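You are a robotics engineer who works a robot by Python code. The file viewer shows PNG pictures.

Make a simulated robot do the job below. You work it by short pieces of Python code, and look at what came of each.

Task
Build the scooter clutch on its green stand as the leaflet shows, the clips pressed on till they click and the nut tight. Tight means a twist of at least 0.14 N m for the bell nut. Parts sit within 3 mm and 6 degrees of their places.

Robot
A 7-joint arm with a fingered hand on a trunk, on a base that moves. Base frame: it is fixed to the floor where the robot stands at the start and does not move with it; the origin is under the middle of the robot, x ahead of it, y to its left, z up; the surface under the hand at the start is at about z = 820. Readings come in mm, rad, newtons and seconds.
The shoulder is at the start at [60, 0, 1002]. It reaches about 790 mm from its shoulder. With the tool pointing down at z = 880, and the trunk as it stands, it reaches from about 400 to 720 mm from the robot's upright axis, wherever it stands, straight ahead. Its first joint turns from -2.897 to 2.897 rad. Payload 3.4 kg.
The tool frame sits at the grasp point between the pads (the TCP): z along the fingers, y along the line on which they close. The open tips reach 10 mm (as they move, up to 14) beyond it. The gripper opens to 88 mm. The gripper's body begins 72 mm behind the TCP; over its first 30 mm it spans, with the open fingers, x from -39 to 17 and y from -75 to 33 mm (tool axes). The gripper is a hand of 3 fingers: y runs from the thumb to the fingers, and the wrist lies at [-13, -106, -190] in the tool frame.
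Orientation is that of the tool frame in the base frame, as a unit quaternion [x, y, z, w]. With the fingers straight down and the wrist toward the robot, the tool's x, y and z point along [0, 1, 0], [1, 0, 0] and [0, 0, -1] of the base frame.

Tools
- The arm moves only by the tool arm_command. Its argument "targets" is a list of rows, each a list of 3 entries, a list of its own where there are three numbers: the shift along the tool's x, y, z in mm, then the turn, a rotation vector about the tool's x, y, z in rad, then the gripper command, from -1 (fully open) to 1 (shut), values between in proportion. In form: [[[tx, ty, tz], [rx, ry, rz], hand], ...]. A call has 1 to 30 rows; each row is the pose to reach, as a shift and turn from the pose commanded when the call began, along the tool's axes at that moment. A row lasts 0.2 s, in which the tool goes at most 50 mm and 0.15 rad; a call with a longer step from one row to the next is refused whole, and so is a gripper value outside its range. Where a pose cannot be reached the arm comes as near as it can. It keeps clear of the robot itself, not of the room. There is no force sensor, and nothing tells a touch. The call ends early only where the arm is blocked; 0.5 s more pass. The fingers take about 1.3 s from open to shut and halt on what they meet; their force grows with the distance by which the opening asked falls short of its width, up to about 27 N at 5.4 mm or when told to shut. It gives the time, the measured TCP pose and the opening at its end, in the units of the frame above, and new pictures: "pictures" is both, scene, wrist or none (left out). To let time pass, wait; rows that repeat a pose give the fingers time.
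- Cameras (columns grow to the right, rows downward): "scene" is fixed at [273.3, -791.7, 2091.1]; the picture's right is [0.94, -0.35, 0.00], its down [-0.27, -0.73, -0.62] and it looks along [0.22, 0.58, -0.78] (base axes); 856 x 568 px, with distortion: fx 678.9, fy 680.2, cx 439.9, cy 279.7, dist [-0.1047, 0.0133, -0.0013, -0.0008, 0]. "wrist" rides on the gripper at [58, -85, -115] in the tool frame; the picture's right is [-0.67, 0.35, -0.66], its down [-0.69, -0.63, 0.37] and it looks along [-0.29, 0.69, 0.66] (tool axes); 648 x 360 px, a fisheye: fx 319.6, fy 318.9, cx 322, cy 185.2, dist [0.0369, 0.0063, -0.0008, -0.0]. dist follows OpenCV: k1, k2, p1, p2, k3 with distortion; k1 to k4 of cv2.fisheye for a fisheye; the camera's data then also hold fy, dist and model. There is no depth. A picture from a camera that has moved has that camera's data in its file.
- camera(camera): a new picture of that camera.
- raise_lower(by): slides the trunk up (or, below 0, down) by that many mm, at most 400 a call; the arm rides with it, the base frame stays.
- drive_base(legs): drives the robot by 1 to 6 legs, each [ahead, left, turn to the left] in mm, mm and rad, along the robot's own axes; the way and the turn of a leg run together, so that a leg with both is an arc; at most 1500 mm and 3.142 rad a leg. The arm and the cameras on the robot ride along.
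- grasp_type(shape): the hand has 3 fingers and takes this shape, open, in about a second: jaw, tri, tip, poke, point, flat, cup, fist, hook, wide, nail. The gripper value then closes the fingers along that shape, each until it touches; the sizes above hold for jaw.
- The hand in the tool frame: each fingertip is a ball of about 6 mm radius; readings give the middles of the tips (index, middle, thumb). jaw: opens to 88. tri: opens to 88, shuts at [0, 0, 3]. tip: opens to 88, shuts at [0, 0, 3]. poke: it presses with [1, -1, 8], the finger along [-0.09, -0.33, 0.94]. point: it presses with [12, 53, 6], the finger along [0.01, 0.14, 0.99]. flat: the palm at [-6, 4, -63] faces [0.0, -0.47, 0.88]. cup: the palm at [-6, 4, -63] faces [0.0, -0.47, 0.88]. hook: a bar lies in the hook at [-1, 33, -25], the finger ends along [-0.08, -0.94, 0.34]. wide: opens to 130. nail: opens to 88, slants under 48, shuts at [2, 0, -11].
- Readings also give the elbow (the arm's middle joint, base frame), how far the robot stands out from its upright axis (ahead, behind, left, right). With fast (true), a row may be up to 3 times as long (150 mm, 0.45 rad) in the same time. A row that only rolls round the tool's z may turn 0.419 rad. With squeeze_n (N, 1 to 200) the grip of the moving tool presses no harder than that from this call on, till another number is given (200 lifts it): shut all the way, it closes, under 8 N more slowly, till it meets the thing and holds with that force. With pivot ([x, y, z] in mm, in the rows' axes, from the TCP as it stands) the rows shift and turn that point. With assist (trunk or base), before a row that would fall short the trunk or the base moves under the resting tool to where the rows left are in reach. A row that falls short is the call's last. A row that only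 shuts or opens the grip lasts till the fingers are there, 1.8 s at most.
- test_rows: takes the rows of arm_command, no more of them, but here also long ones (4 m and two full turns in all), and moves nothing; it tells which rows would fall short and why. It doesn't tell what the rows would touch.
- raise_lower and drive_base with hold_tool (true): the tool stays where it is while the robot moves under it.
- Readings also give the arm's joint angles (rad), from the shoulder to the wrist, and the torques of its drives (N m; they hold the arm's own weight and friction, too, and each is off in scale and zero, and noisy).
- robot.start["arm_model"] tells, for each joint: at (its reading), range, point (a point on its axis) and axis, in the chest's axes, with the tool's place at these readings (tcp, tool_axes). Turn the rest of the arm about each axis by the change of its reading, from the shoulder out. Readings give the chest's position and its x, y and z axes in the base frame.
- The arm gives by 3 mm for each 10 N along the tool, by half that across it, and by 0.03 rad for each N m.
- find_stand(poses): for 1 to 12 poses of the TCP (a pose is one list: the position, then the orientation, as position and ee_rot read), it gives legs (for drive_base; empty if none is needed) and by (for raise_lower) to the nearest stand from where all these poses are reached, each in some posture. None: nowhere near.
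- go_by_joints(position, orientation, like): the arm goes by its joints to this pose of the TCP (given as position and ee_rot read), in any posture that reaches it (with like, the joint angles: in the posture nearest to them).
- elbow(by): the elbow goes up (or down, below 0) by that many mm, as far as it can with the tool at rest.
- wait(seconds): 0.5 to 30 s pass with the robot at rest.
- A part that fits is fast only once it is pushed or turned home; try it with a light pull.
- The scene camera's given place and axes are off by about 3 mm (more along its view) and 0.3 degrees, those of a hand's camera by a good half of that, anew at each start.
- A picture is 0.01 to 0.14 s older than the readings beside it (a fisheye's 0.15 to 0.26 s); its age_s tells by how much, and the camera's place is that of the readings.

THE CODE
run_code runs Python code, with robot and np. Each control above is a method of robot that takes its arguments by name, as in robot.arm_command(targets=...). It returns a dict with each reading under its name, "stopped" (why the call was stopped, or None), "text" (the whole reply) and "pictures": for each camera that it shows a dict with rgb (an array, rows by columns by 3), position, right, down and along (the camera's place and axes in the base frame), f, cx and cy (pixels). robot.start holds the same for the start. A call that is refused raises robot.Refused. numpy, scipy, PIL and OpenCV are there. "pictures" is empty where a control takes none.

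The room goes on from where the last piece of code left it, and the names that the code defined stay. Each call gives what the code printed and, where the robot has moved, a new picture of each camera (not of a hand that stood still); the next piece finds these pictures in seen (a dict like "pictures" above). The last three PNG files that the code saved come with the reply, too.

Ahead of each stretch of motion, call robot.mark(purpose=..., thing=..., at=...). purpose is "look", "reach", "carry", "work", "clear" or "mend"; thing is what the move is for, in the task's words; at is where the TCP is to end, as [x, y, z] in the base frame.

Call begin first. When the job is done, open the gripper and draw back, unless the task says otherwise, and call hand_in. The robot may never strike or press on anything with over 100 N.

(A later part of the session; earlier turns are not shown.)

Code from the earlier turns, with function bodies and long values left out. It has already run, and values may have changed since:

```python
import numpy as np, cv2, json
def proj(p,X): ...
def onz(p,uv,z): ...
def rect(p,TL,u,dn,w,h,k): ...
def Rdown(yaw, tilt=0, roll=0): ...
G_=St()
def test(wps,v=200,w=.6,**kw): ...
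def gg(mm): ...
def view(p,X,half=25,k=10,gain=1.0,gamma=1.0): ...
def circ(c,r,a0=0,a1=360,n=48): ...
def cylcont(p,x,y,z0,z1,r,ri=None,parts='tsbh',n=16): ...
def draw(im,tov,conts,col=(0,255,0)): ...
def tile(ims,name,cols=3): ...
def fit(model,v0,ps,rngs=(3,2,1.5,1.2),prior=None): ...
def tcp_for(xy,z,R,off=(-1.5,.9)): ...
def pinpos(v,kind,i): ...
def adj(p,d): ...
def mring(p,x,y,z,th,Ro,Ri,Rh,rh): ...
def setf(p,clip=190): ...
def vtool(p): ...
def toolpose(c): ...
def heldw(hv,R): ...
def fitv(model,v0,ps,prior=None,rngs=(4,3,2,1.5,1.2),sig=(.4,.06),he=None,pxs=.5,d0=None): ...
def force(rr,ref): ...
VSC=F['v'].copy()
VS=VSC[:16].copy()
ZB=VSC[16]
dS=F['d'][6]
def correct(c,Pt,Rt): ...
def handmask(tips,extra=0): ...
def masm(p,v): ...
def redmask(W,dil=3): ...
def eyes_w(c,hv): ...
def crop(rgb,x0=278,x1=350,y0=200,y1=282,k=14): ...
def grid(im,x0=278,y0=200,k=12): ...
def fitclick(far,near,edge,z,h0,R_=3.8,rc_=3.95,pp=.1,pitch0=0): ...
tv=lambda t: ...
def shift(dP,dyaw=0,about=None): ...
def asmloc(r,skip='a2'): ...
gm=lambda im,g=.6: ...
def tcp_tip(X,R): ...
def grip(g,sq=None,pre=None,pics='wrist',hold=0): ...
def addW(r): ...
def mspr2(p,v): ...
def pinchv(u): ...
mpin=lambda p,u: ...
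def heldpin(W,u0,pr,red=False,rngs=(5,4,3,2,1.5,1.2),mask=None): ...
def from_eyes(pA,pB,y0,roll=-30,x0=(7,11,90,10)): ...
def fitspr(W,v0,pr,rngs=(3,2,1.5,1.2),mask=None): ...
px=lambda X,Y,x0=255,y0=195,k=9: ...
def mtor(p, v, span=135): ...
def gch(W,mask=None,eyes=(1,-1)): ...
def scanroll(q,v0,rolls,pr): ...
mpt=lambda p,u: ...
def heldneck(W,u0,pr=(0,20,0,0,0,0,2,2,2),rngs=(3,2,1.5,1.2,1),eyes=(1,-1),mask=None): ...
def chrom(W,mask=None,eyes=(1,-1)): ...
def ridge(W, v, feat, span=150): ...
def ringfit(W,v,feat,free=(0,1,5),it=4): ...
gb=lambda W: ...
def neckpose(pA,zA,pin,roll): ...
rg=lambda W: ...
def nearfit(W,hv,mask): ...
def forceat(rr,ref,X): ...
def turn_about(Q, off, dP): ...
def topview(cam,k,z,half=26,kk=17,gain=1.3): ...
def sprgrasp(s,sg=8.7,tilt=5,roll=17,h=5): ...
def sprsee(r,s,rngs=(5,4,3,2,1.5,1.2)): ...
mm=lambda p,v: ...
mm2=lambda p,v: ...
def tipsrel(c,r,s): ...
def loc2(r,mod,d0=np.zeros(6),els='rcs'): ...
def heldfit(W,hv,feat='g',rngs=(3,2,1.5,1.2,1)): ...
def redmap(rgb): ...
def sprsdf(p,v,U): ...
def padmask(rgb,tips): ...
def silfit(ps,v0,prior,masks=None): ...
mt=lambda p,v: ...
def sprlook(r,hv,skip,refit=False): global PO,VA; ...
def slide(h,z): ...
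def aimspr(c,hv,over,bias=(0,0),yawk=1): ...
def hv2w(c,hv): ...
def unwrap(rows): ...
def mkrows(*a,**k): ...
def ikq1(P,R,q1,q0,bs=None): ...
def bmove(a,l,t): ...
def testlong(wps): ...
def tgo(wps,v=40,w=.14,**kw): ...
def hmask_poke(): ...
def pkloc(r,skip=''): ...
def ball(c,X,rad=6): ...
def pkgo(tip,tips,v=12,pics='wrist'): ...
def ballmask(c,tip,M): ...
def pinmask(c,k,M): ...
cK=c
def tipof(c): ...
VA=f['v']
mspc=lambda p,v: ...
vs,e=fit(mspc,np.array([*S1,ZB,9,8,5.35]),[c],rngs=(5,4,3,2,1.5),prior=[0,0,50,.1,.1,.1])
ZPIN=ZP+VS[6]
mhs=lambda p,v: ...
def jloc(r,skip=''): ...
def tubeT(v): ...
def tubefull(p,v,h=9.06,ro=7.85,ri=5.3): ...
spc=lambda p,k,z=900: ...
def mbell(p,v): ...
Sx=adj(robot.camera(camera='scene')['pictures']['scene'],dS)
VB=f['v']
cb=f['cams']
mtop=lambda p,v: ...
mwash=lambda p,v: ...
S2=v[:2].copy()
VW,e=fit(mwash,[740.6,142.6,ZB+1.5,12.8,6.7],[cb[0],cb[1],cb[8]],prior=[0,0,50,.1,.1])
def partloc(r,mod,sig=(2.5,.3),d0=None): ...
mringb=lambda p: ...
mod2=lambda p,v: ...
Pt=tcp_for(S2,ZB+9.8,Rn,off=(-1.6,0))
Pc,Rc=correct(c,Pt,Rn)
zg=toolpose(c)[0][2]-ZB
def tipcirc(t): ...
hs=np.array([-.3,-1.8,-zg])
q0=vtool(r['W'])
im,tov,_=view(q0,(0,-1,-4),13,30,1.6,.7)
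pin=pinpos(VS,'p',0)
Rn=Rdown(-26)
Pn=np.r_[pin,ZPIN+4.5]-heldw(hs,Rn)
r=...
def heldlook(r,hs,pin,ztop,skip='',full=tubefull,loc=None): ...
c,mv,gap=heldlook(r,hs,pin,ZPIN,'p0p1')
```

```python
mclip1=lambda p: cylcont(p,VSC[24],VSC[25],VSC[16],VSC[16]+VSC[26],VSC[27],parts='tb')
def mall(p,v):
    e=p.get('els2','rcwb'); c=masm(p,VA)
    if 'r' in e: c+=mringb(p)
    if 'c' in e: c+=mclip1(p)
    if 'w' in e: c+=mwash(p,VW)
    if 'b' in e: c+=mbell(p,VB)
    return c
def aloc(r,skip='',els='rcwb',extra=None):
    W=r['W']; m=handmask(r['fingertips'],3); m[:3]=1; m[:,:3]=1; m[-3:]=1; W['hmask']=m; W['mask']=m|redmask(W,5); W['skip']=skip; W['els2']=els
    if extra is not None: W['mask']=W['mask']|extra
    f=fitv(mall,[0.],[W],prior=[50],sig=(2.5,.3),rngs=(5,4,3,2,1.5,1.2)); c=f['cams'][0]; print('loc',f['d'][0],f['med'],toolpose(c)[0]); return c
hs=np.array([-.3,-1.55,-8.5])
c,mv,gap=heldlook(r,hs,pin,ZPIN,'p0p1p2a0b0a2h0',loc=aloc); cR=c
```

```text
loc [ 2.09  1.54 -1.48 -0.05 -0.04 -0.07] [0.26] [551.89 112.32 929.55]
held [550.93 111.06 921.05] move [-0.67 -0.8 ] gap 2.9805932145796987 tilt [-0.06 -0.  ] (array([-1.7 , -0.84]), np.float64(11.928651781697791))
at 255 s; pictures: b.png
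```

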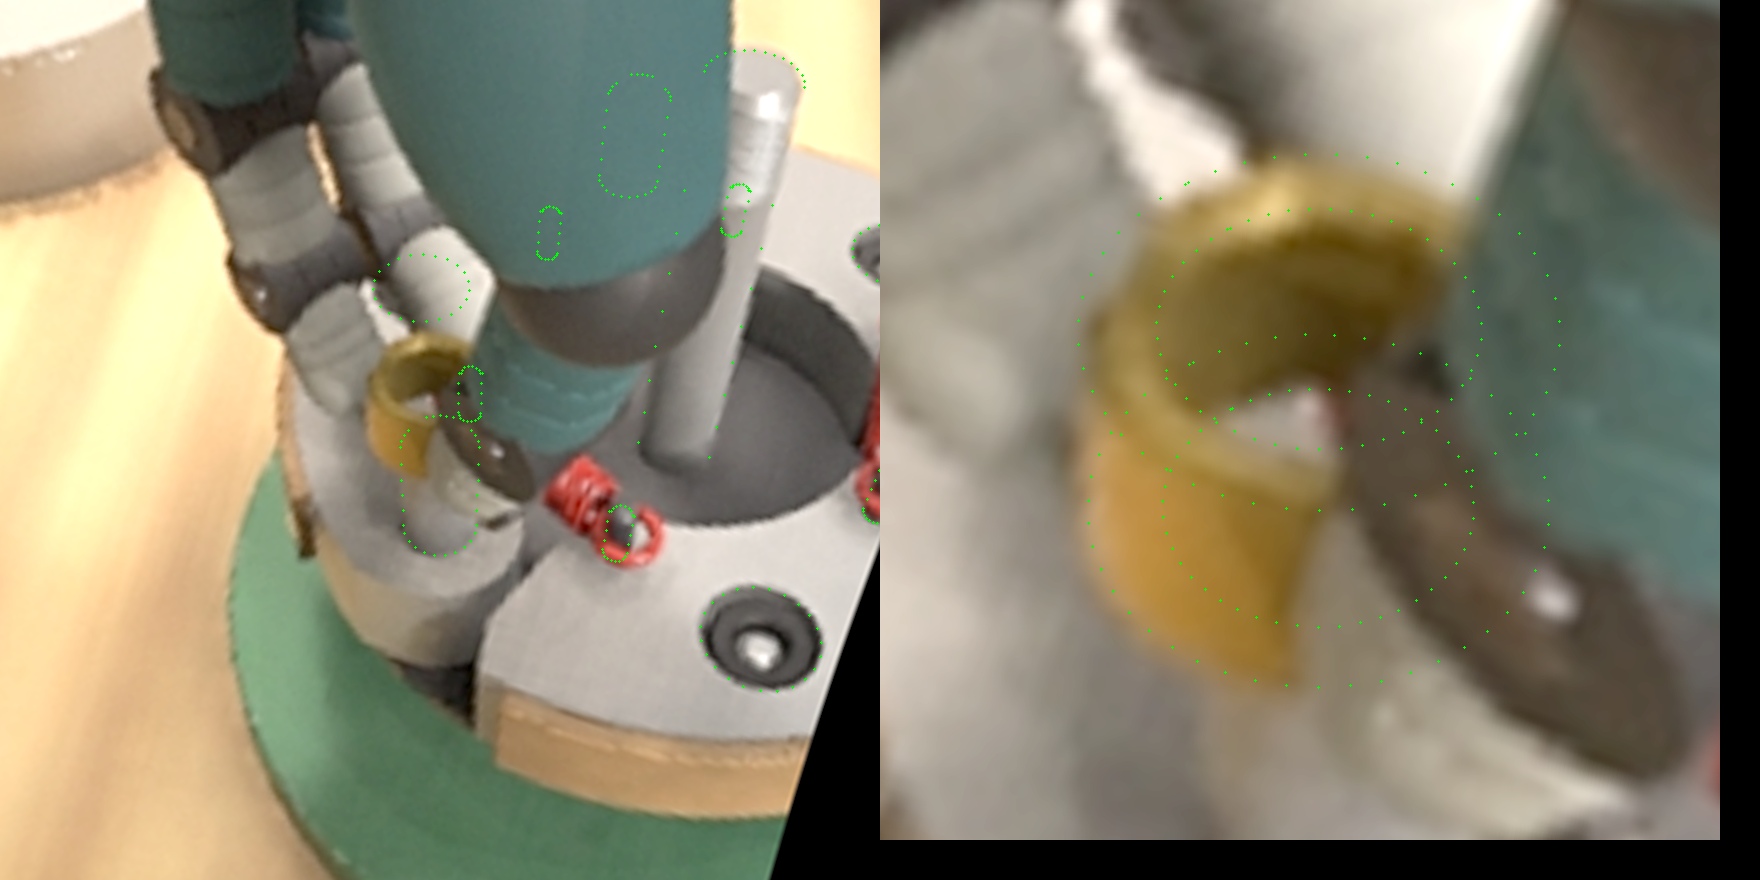

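```python
mv=np.array([-.6,-1.0]); P1=G_.P+np.r_[mv,-1.5]; P2=G_.P+np.r_[mv,-(921.3-905)]
r0=r
r=tgo([(P1,G_.R,1,1.5),(P1-[0,0,6],G_.R,1,3),(P2,G_.R,1,5)],v=5,pics='wrist')
c,mv,gap=heldlook(r,hs,pin,900,'p0p1p2a0b0a2h0',loc=aloc); print(force(r,r0))
```

```text
t 256.5 aim [549.67 110.19 914.64] est-aim [ 0.85 -0.64  1.86] rerr [-0.02  0.03  0.  ] gap 9.8 None
   tips [[4.7, 9.5, 3.0], [-9.9, 5.9, 2.2], [1.1, -11.3, 2.6]] q [-1.337, 0.389, -0.955, 1.897, -0.401, 0.867, 1.541] tau [-0.56, -5.3, -1.49, -2.27, 0.37, 0.01, -0.04]
loc [ 1.11  0.81 -0.54 -0.05 -0.11 -0.17] [0.3] [551.59 110.12 916.13]
held [550.63 108.86 907.64] move [-0.38  1.4 ] gap 7.636032301763066 tilt [-0.02 -0.04] (array([-0.63, -0.29]), np.float64(11.14607259878281))
[ 0.28 -0.63  8.26]
at 257 s; pictures: scene, wrist, b.png
```

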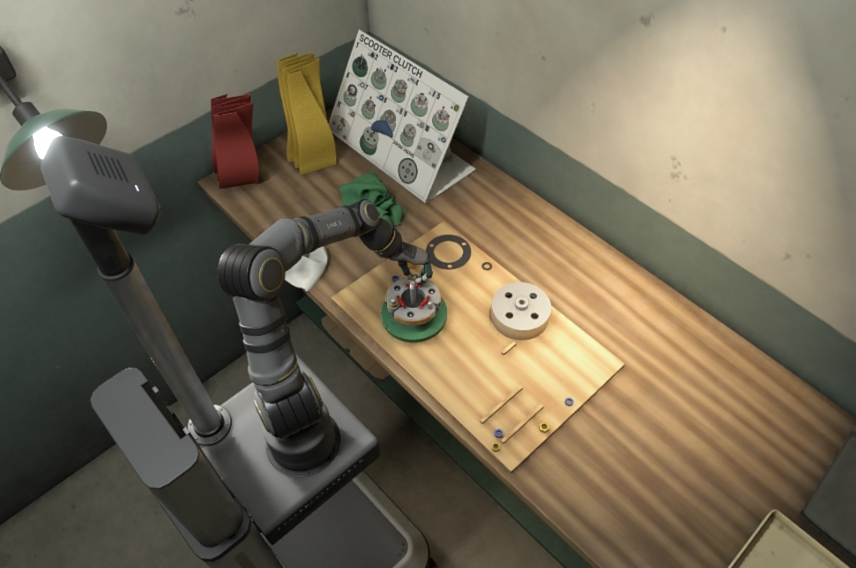

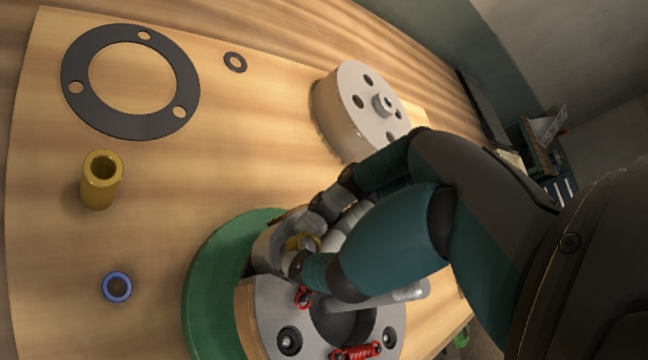

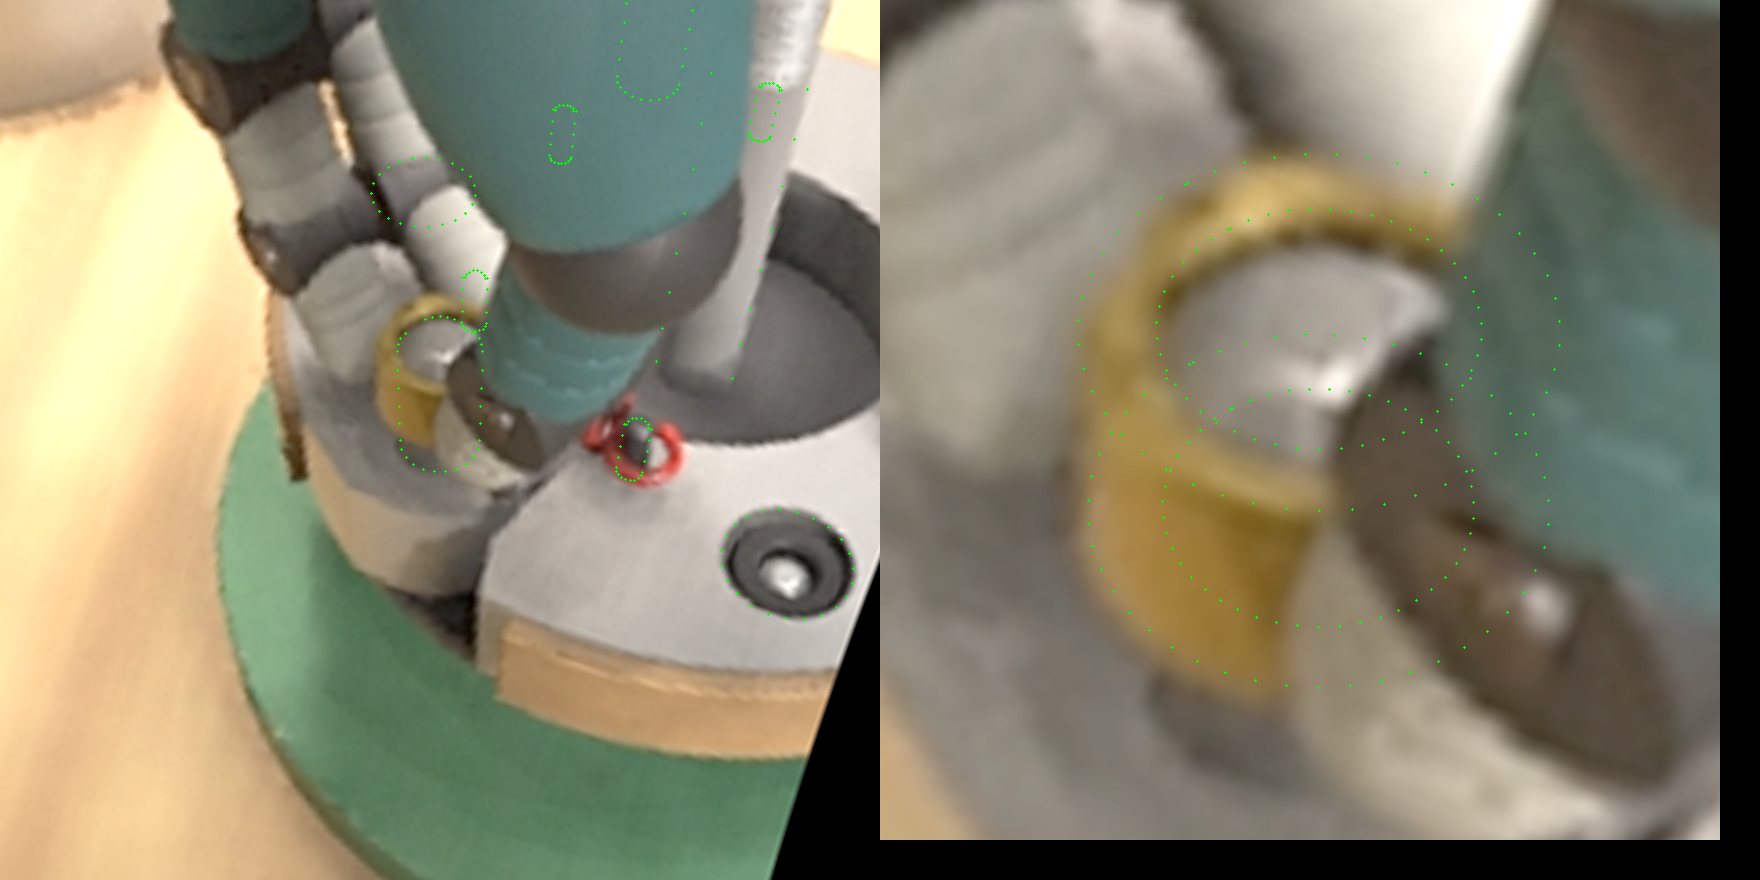

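```python
robot.mark(purpose='clear',thing='second brass spacer',at=[562,112,965])
r=grip(gg(22),pre=[0,.6,1.2],pics='wrist')
r=tgo([(G_.P+[0,0,16],G_.R,G_.g,10),(np.array([566,112,968.]),Rdown(-22),gg(30),22)],v=22,pics='both')
c=aloc(r,'p0p1'); cS=c
ims=[]
for k in(0,1):
    im2,tov,_=view(c,(*pinpos(VS,'p',k),905),25,16,1.3,.7); draw(im2,tov,spc(c,k)); ims.append(im2)
tile(ims,'b.png',2)
```

```text
t 258.1 gap 20.9 tips [[5.2, 15.0, 3.1], [-9.1, 13.3, 2.8], [1.4, -17.2, 2.0]] None
t 259.7 aim [566. 112. 968.] est-aim [-0.81 -0.5  -0.95] rerr [ 0.1   0.06 -0.02] gap 30.6 None
   tips [[5.0, 20.9, 3.0], [-9.8, 20.7, 3.1], [-0.1, -21.2, 2.2]] q [-1.318, 0.298, -0.965, 1.801, -0.429, 0.956, 1.407] tau [-0.05, -6.32, -2.38, -4.97, -0.23, -0.1, -0.05]
loc [-0.39  0.65 -3.13 -0.12  0.02 -0.22] [0.25] [564.43 111.69 964.09]
at 260 s; pictures: scene, wrist, b.png
```

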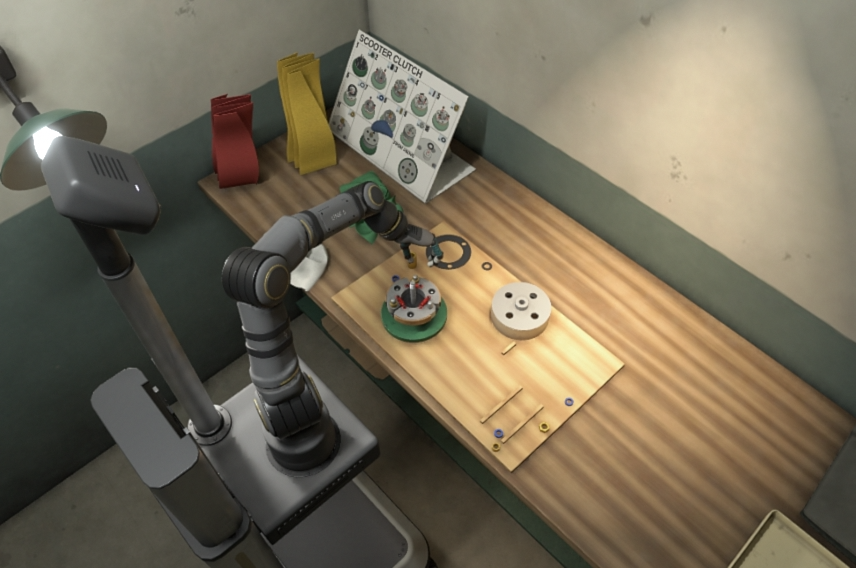

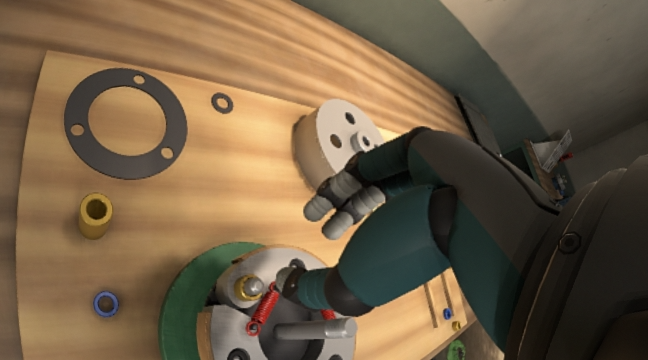

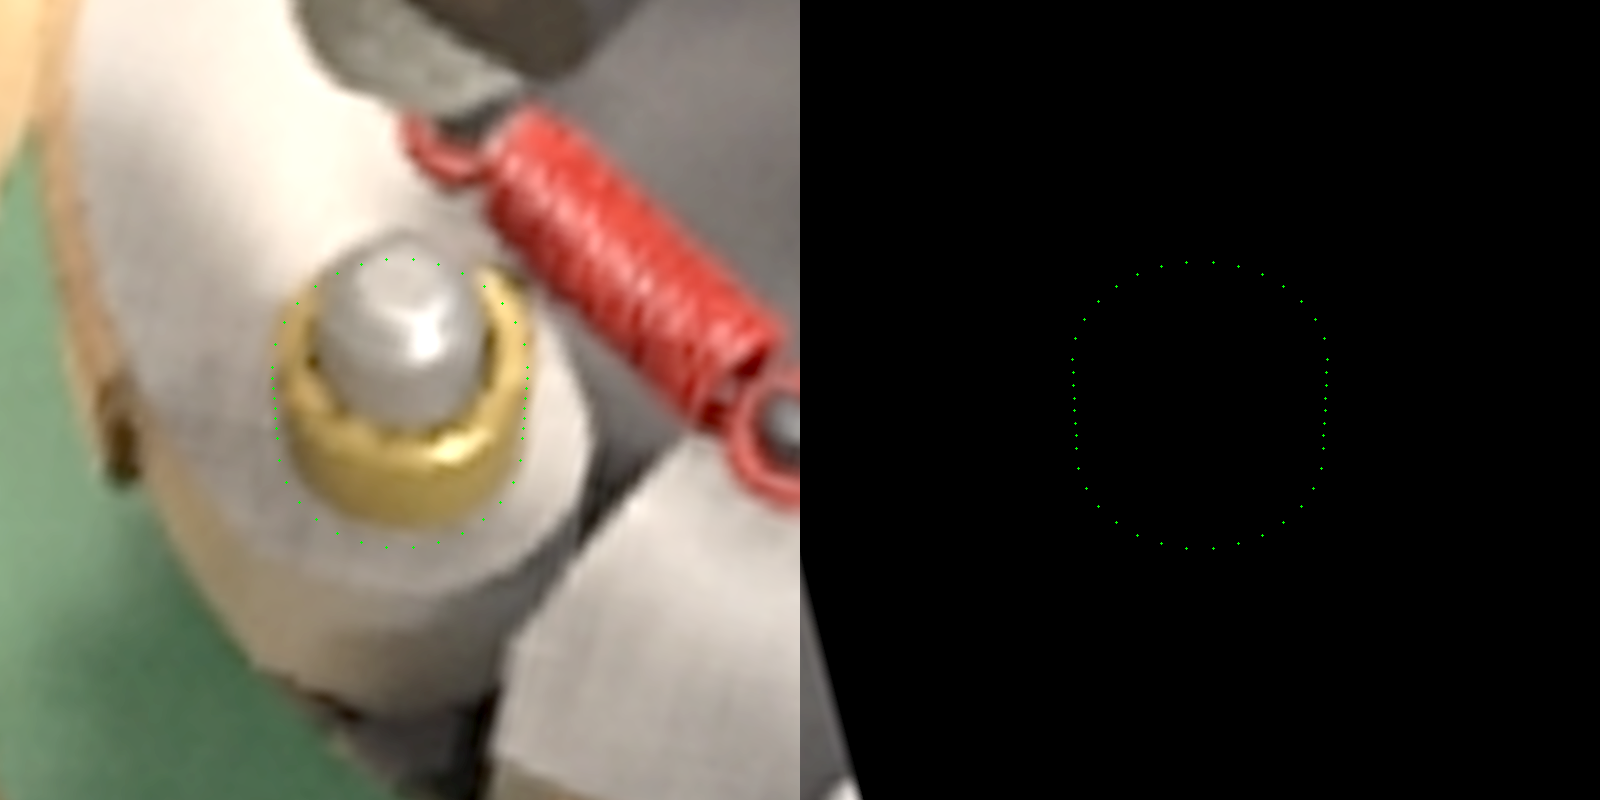

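```python
ims=[]
TL=np.array([540,-180,ZB+2.]); 
for cam in (cb[0],cb[1],cK,cb[8]):
    im=rect(cam,TL,np.array([1.,0,0]),np.array([0,-1.,0]),250,150,3.6); im=(np.clip(im/255.*1.1,0,1)**.9*255).astype(np.uint8)
    for x in range(550,790,50): cv2.line(im,(int((x-540)*3.6),0),(int((x-540)*3.6),540),(0,255,0),1)
    for y in range(-200,-330,-50): cv2.line(im,(0,int((-180-y)*3.6)),(900,int((-180-y)*3.6)),(0,255,0),1)
    ims.append(im)
tile(ims,'b.png',2)
```

```text
at 260 s; pictures: b.png
```

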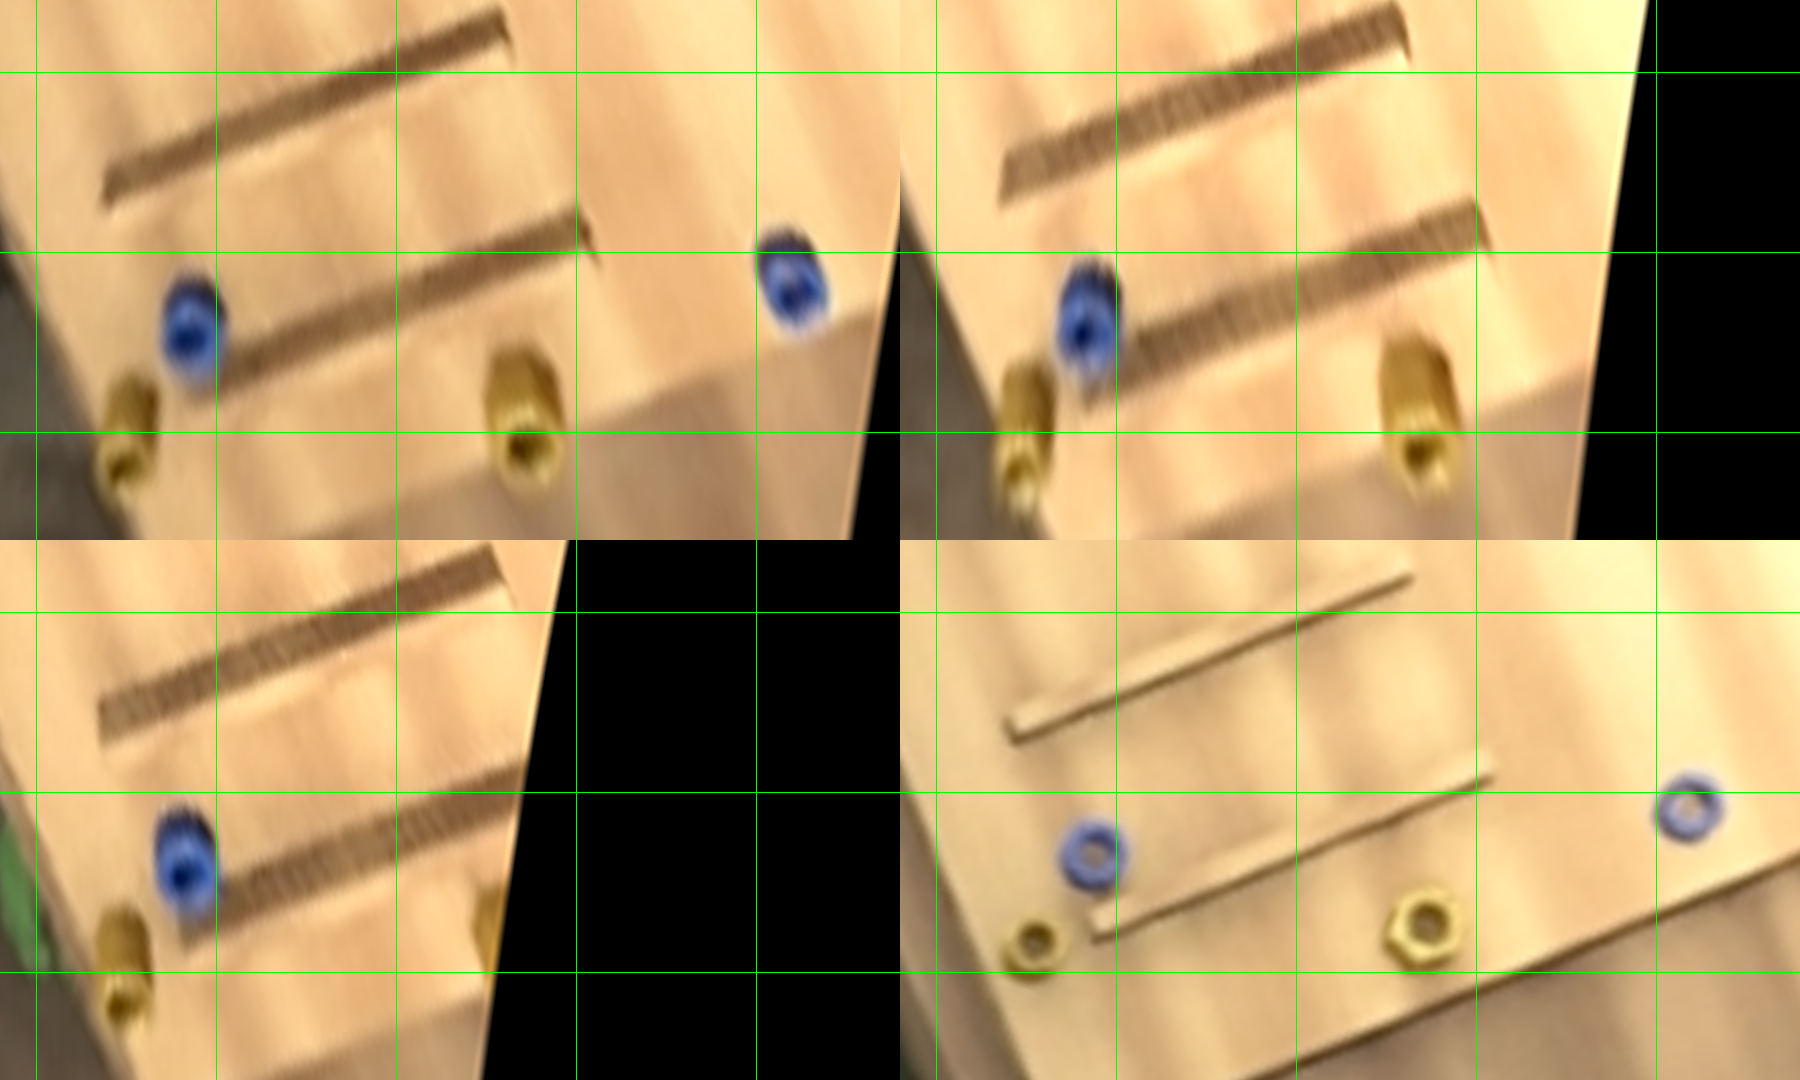

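```python
S3=np.array([576.8,-294.3]); Rn=Rdown(-45); Pn=tcp_for(S3,ZB+30,Rn,off=(-1.6,0))
wps=[(np.array([595,60,975.]),Rdown(-24),gg(30)),(np.array([612,-120,945.]),Rdown(-35),gg(30)),(Pn+[6,22,28],Rn,gg(32)),(Pn,Rn,gg(32),20)]
print(test(wps+[(Pn-[0,0,21],Rn,gg(34))],v=45,w=.14))
```

```text
every row is in reach
fingertips at the last pose, as now bent (base frame): [[597.0, -305.0, 837.0], [587.0, -316.0, 837.0], [564.0, -279.0, 838.0]]
at 260 s; pictures: scene, wrist
```

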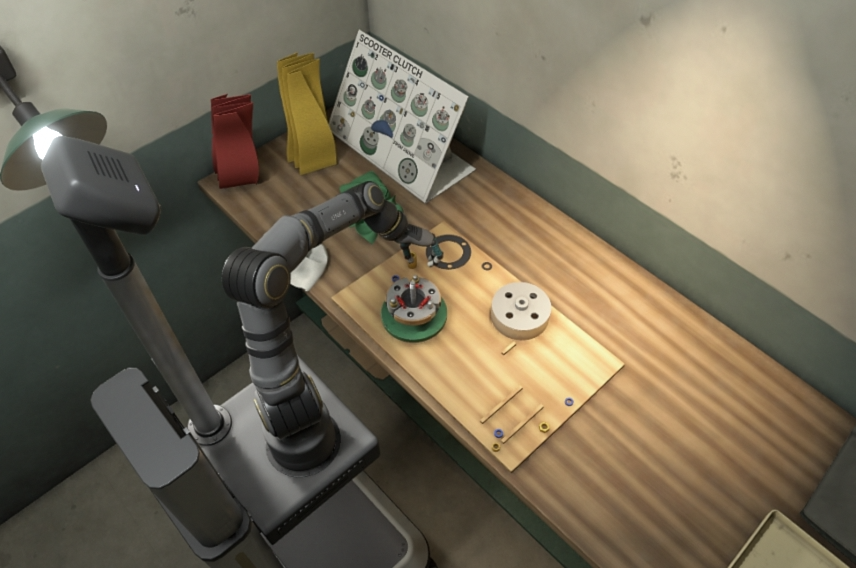

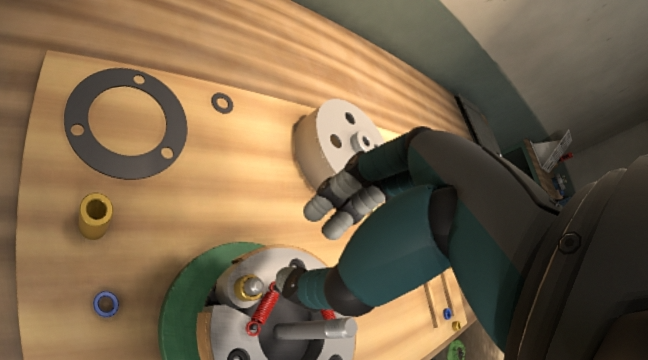

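```python
wps=[(np.array([605,60,975.]),Rdown(-30),gg(30)),(np.array([635,-110,945.]),Rdown(-45),gg(30)),(Pn+[10,26,28],Rn,gg(32)),(Pn,Rn,gg(32),20)]
robot.mark(purpose='reach',thing='third brass spacer',at=(Pn-[0,0,20.5]).round(1).tolist())
r=tgo(wps,v=45,pics='both')
W=r['W']; im,tov,_=view(W,(*S3,ZB+5),45,10,1.3,.7); draw(im,tov,mspc(W,[*S3,ZB,9,7.85,5.35])+cylcont(W,593.8,-268,ZB,ZB+4.3,8.8,5.3)); tile([im],'b.png')
```

```text
t 263.6 aim [ 577.93 -293.17  863.28] est-aim [-1.72  0.65 -3.75] rerr [ 0.04 -0.11 -0.08] gap 32.7 None
   tips [[5.0, 20.9, 2.2], [-9.0, 21.1, 2.8], [0.4, -22.1, 2.0]] q [-1.248, -0.199, -1.874, 2.351, -1.353, 0.489, 1.669] tau [-0.64, 4.49, 1.61, -3.76, -0.12, -0.06, 0.05]
at 264 s; pictures: scene, wrist, b.png
```

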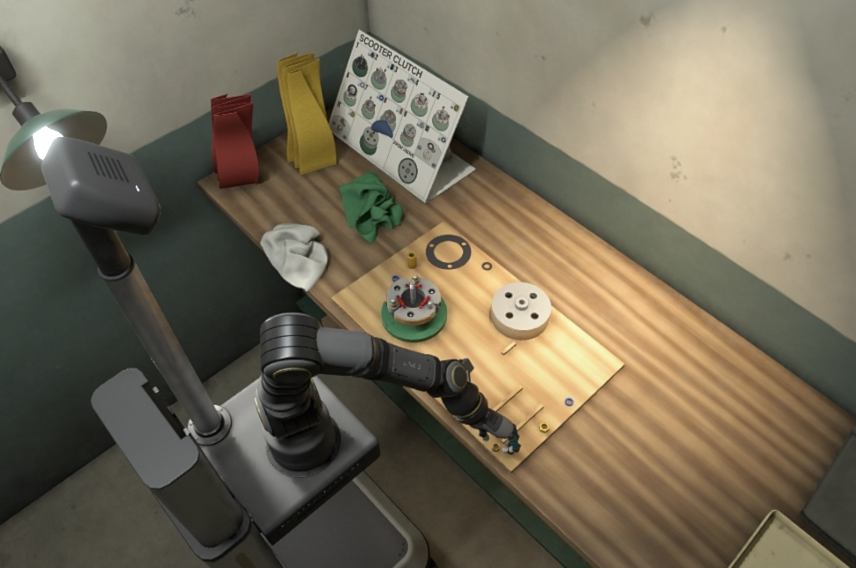

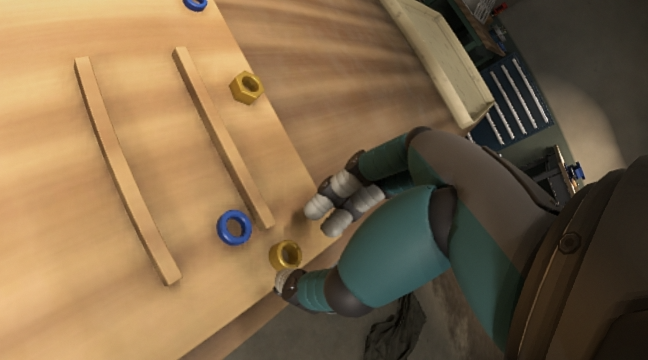

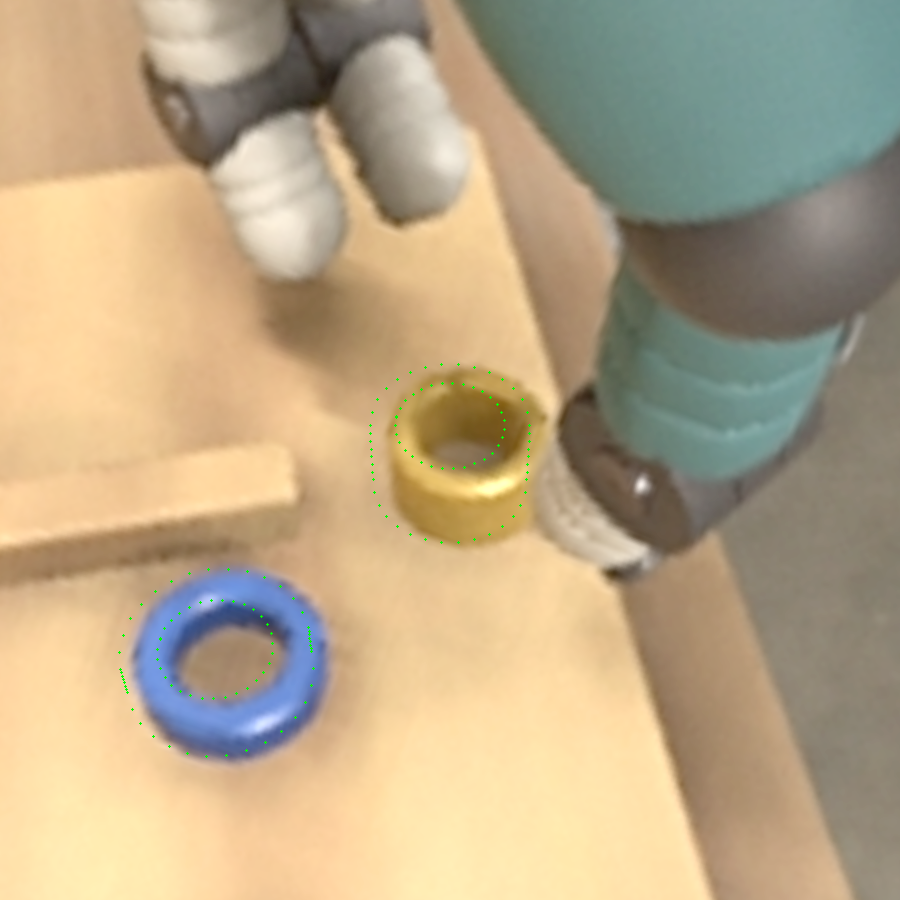

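```python
def hexp(x,y,z,af,th,n=5,sides=range(6)):
    R_=af/np.sqrt(3); out=[]
    for k in sides:
        a,b=np.radians(th+60*k),np.radians(th+60*k+60); t=np.linspace(.15,.85,n)[:,None]
        out.append(np.c_[np.array([x,y])+R_*((1-t)*[np.cos(a),np.sin(a)]+t*[np.cos(b),np.sin(b)]),np.full(n,z)])
    return out
def mclip(p,x,y,z,ro=8.8,ri=5.3,h=4.3):
    # rounded ring: silhouettes of a torus-like section
    az=np.degrees(np.arctan2(p['position'][1]-y,p['position'][0]-x)); e=.45
    return [circ((x,y,z+h-e),ro-e*.6,az+100,az+260,12),circ((x,y,z+e),ro-e*.6,az-80,az+80,12),circ((x,y,z+h-e),ri+e*.6,az-50,az+50,7),circ((x,y,z+e),ri+e*.6,az+130,az+230,7)]
im,tov,topx=view(W,(686,-288,ZB+5),25,16,1.3,.7)
im2,tov2,_=view(W,(594,-268,ZB+2),14,28,1.3,.7); draw(im2,tov2,mclip(W,592.6,-269,ZB)); tile([im,im2],'b.png')
```

```text
at 264 s; pictures: b.png
```

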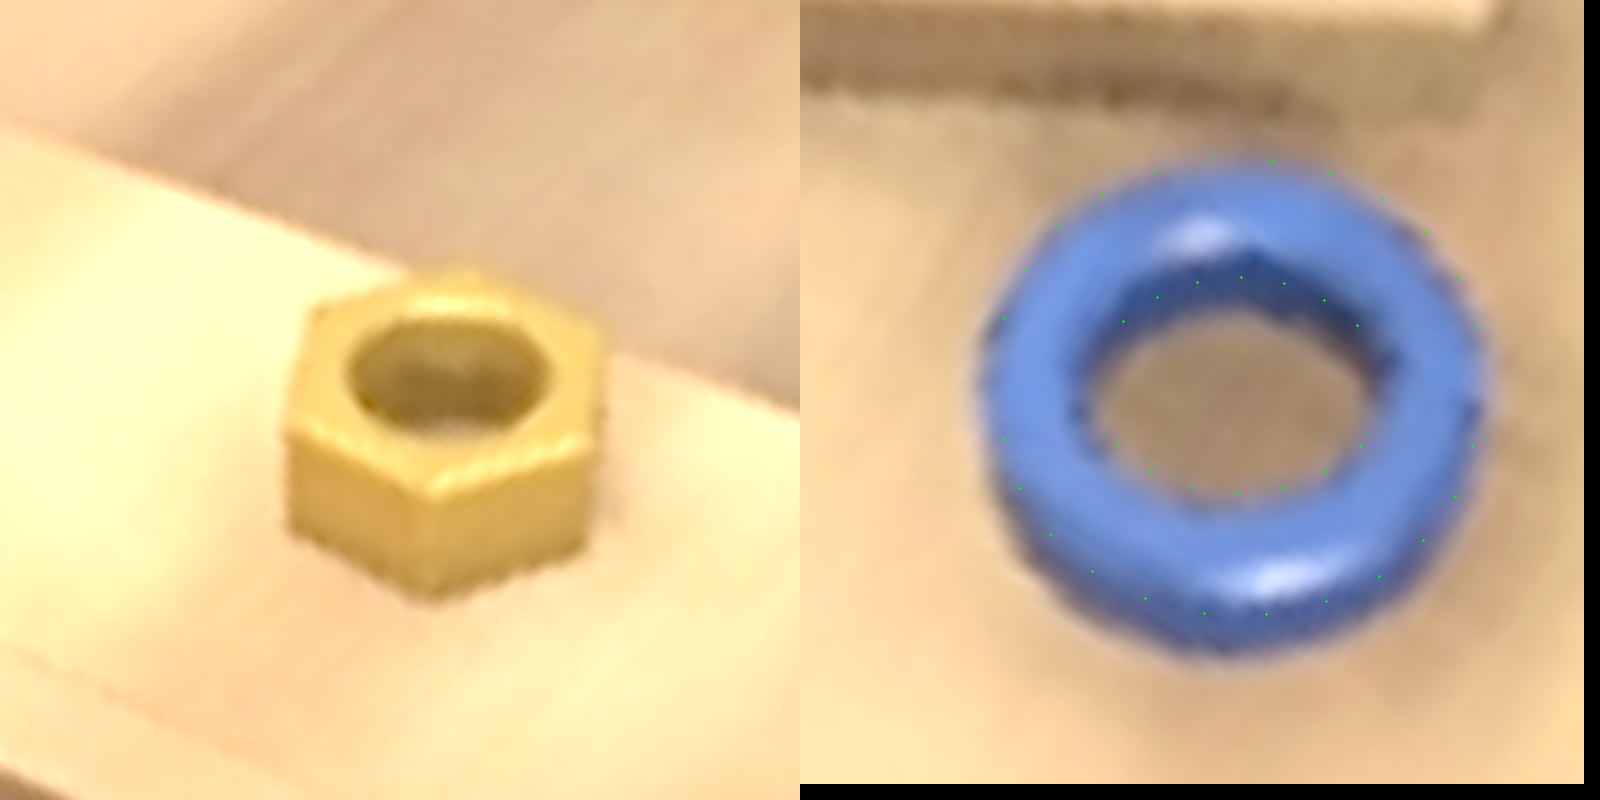

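```python
for q_ in[(283,432),(432,490),(597,432)]: print(onz(W,topx(*q_),ZB+10))
print(onz(W,topx(449,375),ZB+10))
def mnut(p,x,y,z,th,af=19,h=10,ri=6.2):
    az=np.degrees(np.arctan2(p['position'][1]-y,p['position'][0]-x))
    fr=[k for k in range(6) if np.cos(np.radians(th+60*k+30-az))>.3]; bk=[k for k in range(6) if np.cos(np.radians(th+60*k+30-az))<-.1]
    return hexp(x,y,z,af,th,5,fr)+hexp(x,y,z+h,af,th,5,bk)+[circ((x,y,z+h),ri,0,359,20)]
```

```text
[[ 683.06 -277.1   843.28]]
[[ 673.61 -281.04  843.28]]
[[ 671.81 -292.04  843.28]]
[[ 681.31 -288.23  843.28]]
at 264 s; pictures: none, as the robot has not moved
```

```python
def mcorner(p,v):
    c=mclip(p,v[0],v[1],ZB,*v[2:5])+mnut(p,v[5],v[6],ZB,*v[7:11])
    if not p.get('nosp'): c+=[circ((v[11],v[12],ZB+9),5.35,0,359,20)]+cylcont(p,v[11],v[12],ZB,ZB+9,7.7,parts='sb')
    return c+mclip(p,v[13],v[14],ZB,*v[2:5])
W=r['W']; m=handmask(r['fingertips'],1); m[:2]=1; W['mask']=m; setf(W,255); W['sig']=(2.5,.3)
v0=np.array([592.3,-268.3,9.1,5.2,5,681.8,-287.8,20,19,10,6.2,575.3,-295.5,755,-254])
f=fitv(mcorner,v0,[W],prior=[.02]*15,sig=(.01,.01),rngs=(4,3,2,1.5)) if False else None
vv,e=fit(mcorner,v0,[W],rngs=(5,4,3,2,1.5,1.2)); print(vv,e)
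Sx=adj(r['pictures']['scene'],dS); Sx['sig']=(.5,.05)
oth=[dict(cb[0]),dict(cb[1])]
vs=vv.copy(); vs[[0,1,5,6,11,12,13,14]]=[593.8,-268,685.4,-288.6,576.8,-294.3,759.3,-254.3]
vs,e=fit(mcorner,vs,[Sx]+oth,rngs=(2,1.5,1.2,1),prior=[0,0,50,50,50,0,0,50,50,50,50,0,0,0,0]); print(vs,e)
f=fitv(mcorner,vs,[W],prior=[50]*15,sig=(3,.3),rngs=(8,6,4,3,2,1.5,1.2)); print(f['d'],f['med'],toolpose(f['cams'][0])[0],toolpose(W)[0])
c=f['cams'][0]
im=cv2.resize(c['rgb'][:300,150:400],None,fx=3,fy=3,interpolation=cv2.INTER_CUBIC); draw(im,lambda X:(proj(c,X)-[150,0]+.5)*3-.5,mcorner(c,vs))
im2,tov,_=view(Sx,(665,-270,ZB),110,4.5,1.1,.9); draw(im2,tov,mcorner(Sx,vs)); tile([im,im2],'b.png')
```

```text
Traceback (most recent call last):
  File "code218", line 9, in <module>
    vv,e=fit(mcorner,v0,[W],rngs=(5,4,3,2,1.5,1.2)); print(vv,e)
         ~~~^^^^^^^^^^^^^^^^^^^^^^^^^^^^^^^^^^^^^^^
  File "code14", line 58, in fit
    o=least_squares(f,v,loss='soft_l1',f_scale=.3); v=o.x
  File "code14", line 56, in f
    r_=[((proj(p,np.vstack(model(p,v)))-E)*N).sum(1)*Wt for p,(E,N,Wt) in zip(ps,Es)]
          ~~~~~~~~~~~~~~~~~~~~~~~~~~~~~^~
ValueError: operands could not be broadcast together with shapes (178,2) (168,2)
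at 264 s; pictures: none, as the robot has not moved
```

```python
def mnut(p,x,y,z,th,af=19,h=10,ri=6.2):
    az=np.degrees(np.arctan2(p['position'][1]-y,p['position'][0]-x)); th0=p.get('th0',20); az0=p.setdefault('az0',az)
    fr=[k for k in range(6) if np.cos(np.radians(th0+60*k+30-az0))>.3]; bk=[k for k in range(6) if np.cos(np.radians(th0+60*k+30-az0))<-.1]
    return hexp(x,y,z,af,th,5,fr)+hexp(x,y,z+h,af,th,5,bk)+[circ((x,y,z+h),ri,0,359,20)]
mcorner(W,v0)
vv,e=fit(mcorner,v0,[W],rngs=(5,4,3,2,1.5,1.2)); print(vv,e)
Sx=adj(r['pictures']['scene'],dS); Sx['sig']=(.5,.05); setf(Sx,255)
oth=[dict(cb[0]),dict(cb[1])]
vs=vv.copy(); vs[[0,1,5,6,11,12,13,14]]=[593.8,-268,685.4,-288.6,576.8,-294.3,759.3,-254.3]
vs,e=fit(mcorner,vs,[Sx]+oth,rngs=(2,1.5,1.2,1),prior=[0,0,50,50,50,0,0,50,50,50,50,0,0,0,0]); print(vs,e)
f=fitv(mcorner,vs,[W],prior=[50]*15,sig=(3,.3),rngs=(8,6,4,3,2,1.5,1.2)); print(f['d'],f['med'],toolpose(f['cams'][0])[0],toolpose(W)[0])
c=f['cams'][0]
im=cv2.resize(np.ascontiguousarray(c['rgb'][:300,150:400]),None,fx=3,fy=3,interpolation=cv2.INTER_CUBIC); draw(im,lambda X:(proj(c,X)-[150,0]+.5)*3-.5,mcorner(c,vs))
im2,tov,_=view(Sx,(665,-270,ZB),110,4.5,1.1,.9); draw(im2,tov,mcorner(Sx,vs)); tile([im,im2],'b.png')
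```

```text
[ 592.66 -268.38    9.57    4.48    2.8   678.69 -286.02   21.41   11.09   12.87    5.84  574.97 -293.97  756.78 -255.18] 0.12058045336105033
[ 593.13 -268.59    9.57    4.49    2.8   682.43 -284.28   21.41   11.09   12.87    5.84  575.85 -295.62  758.86 -256.06] 0.30566806060709867
[[-1.46  2.03  4.41 -0.21  0.32  1.2 ]] [0.37] [ 576.26 -290.49  864.2 ] [ 576.21 -292.52  859.53]
at 264 s; pictures: b.png
```

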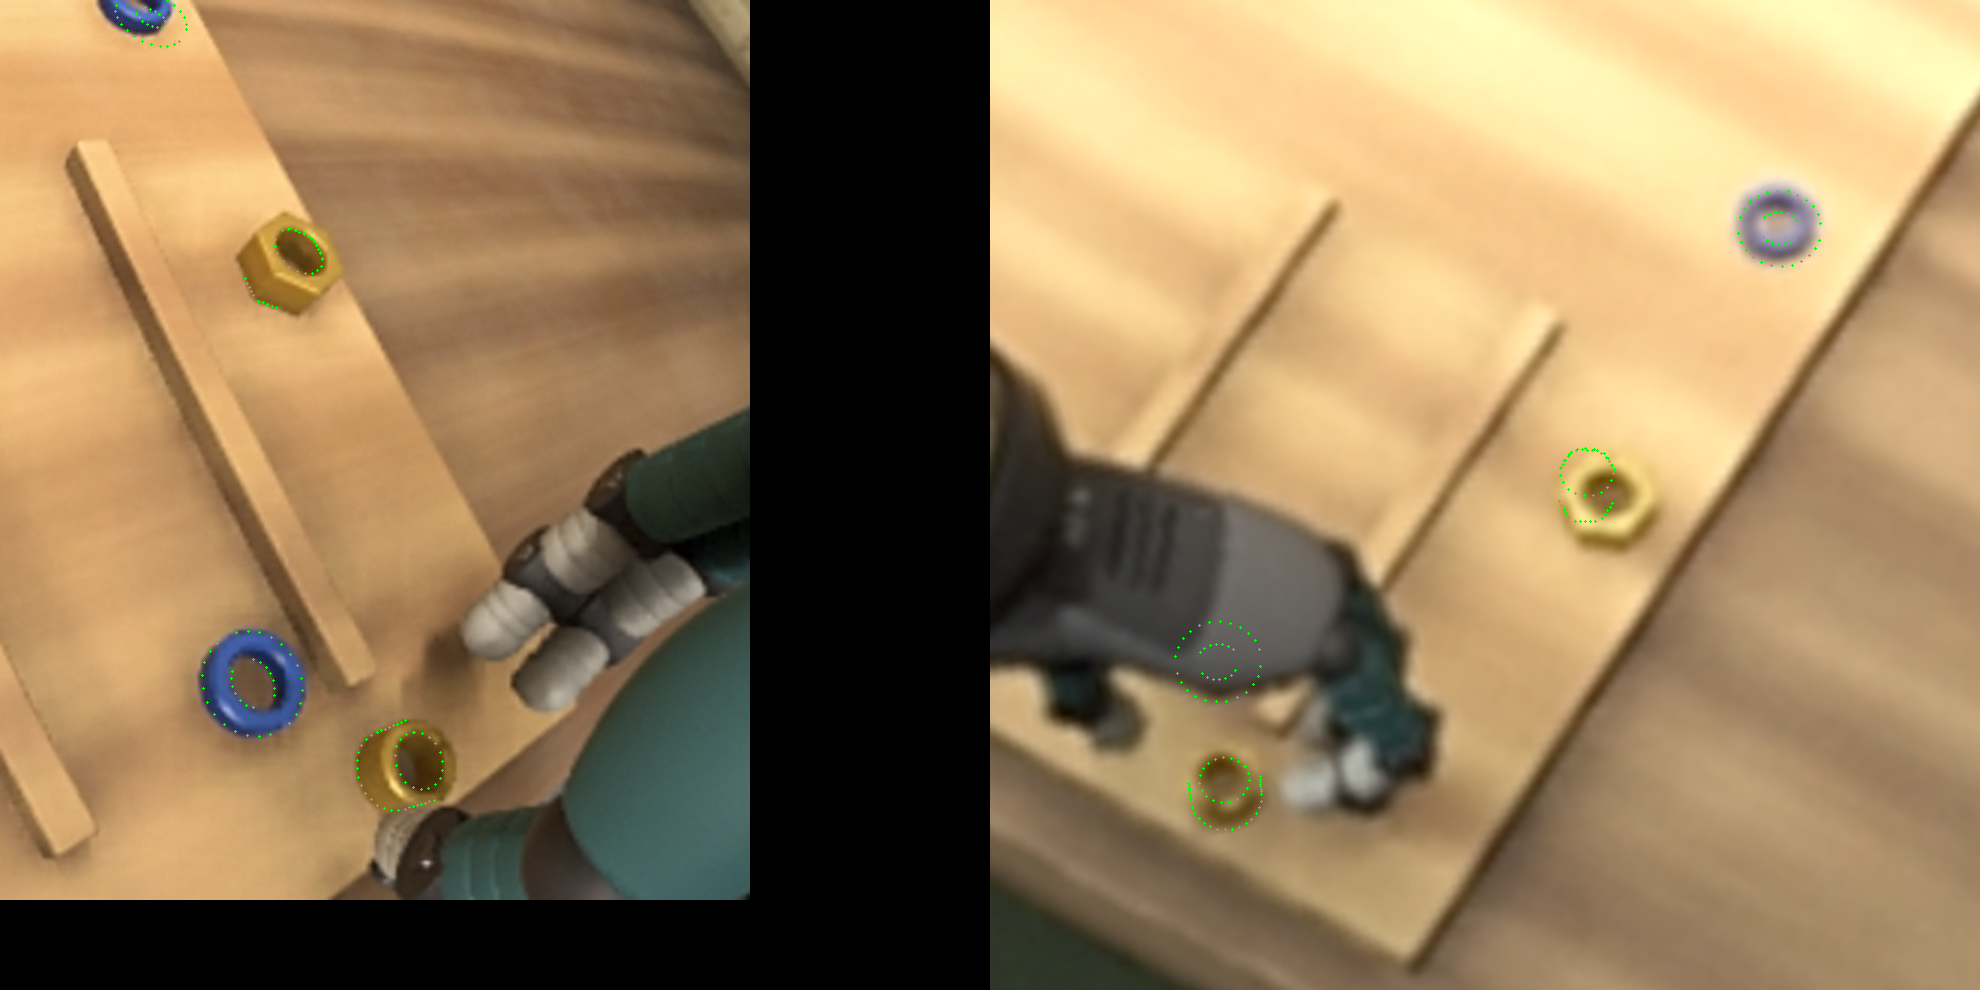

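```python
c=adj(W,np.array([0,0,2.5,0,0,0])); cT=c
msp=lambda p,v:[circ((v[0],v[1],ZB+9),5.35,0,359,20)]+cylcont(p,v[0],v[1],ZB,ZB+9,7.7,parts='sb')
s3,e=fit(msp,[575.5,-295.5],[c],rngs=(3,2,1.5,1.2)); print(s3,e)
k3,e=fit(lambda p,v:mclip(p,v[0],v[1],ZB,*v[2:]),[593,-269.5,9.5,4.5,3],[c],rngs=(3,2,1.5,1.2)); print(k3,e)
Pt=tcp_for(s3,ZB+9.8,Rn,off=(-1.6,0)); Pc,Rc=correct(c,Pt,Rn); print(Pc,G_.P)
r0=r
r=tgo([(Pc,Rc,gg(25))],v=6,pics='wrist')
W=r['W']; W['mask']=handmask(r['fingertips'],0); setf(W,255)
f=fitv(lambda p,v: mclip(p,k3[0],k3[1],ZB,*k3[2:])+[circ((*s3,ZB+9),5.35,0,359,20),circ((*onz(cT,topx(449,375),ZB+10)[0],),6.1,0,359,20)],[0.],[W],prior=[50],sig=(3,.2),rngs=(6,4,3,2,1.5,1.2)); c=f['cams'][0]; print(f['d'],f['med'],toolpose(c)[0]-Pt,force(r,r0))
q0=vtool(W); im,tov,_=view(q0,(0,-1,-4),25,18,1.3,.7); tile([draw(im,tov,tubefull(q0,[0,-1.6,-9.8,0,0]))],'b.png')
```

```text
[ 575.41 -295.79] 0.08658789684280886
[ 592.92 -268.95    9.13    5.23    5.75] 0.08739821691669881
[ 577.05 -294.85  841.71] [ 576.73 -292.72  860.66]
t 265.3 aim [ 577.05 -294.85  841.71] est-aim [ 1.21 -0.5   0.62] rerr [ 0.24 -0.13 -0.  ] gap 25.4 None
   tips [[5.0, 17.8, 3.9], [-8.9, 17.8, 3.6], [0.5, -18.9, 2.1]] q [-1.346, -0.3, -1.972, 2.353, -1.534, 0.539, 1.805] tau [-0.32, 5.78, 1.93, -3.66, -0.14, -0.01, -0.03]
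[[-0.8   0.04  1.18 -0.01 -0.16 -0.1 ]] [0.13] [ 1.08 -0.7   0.5 ] [ 2.67 -1.17 -4.07]
at 265 s; pictures: scene, wrist, b.png
```

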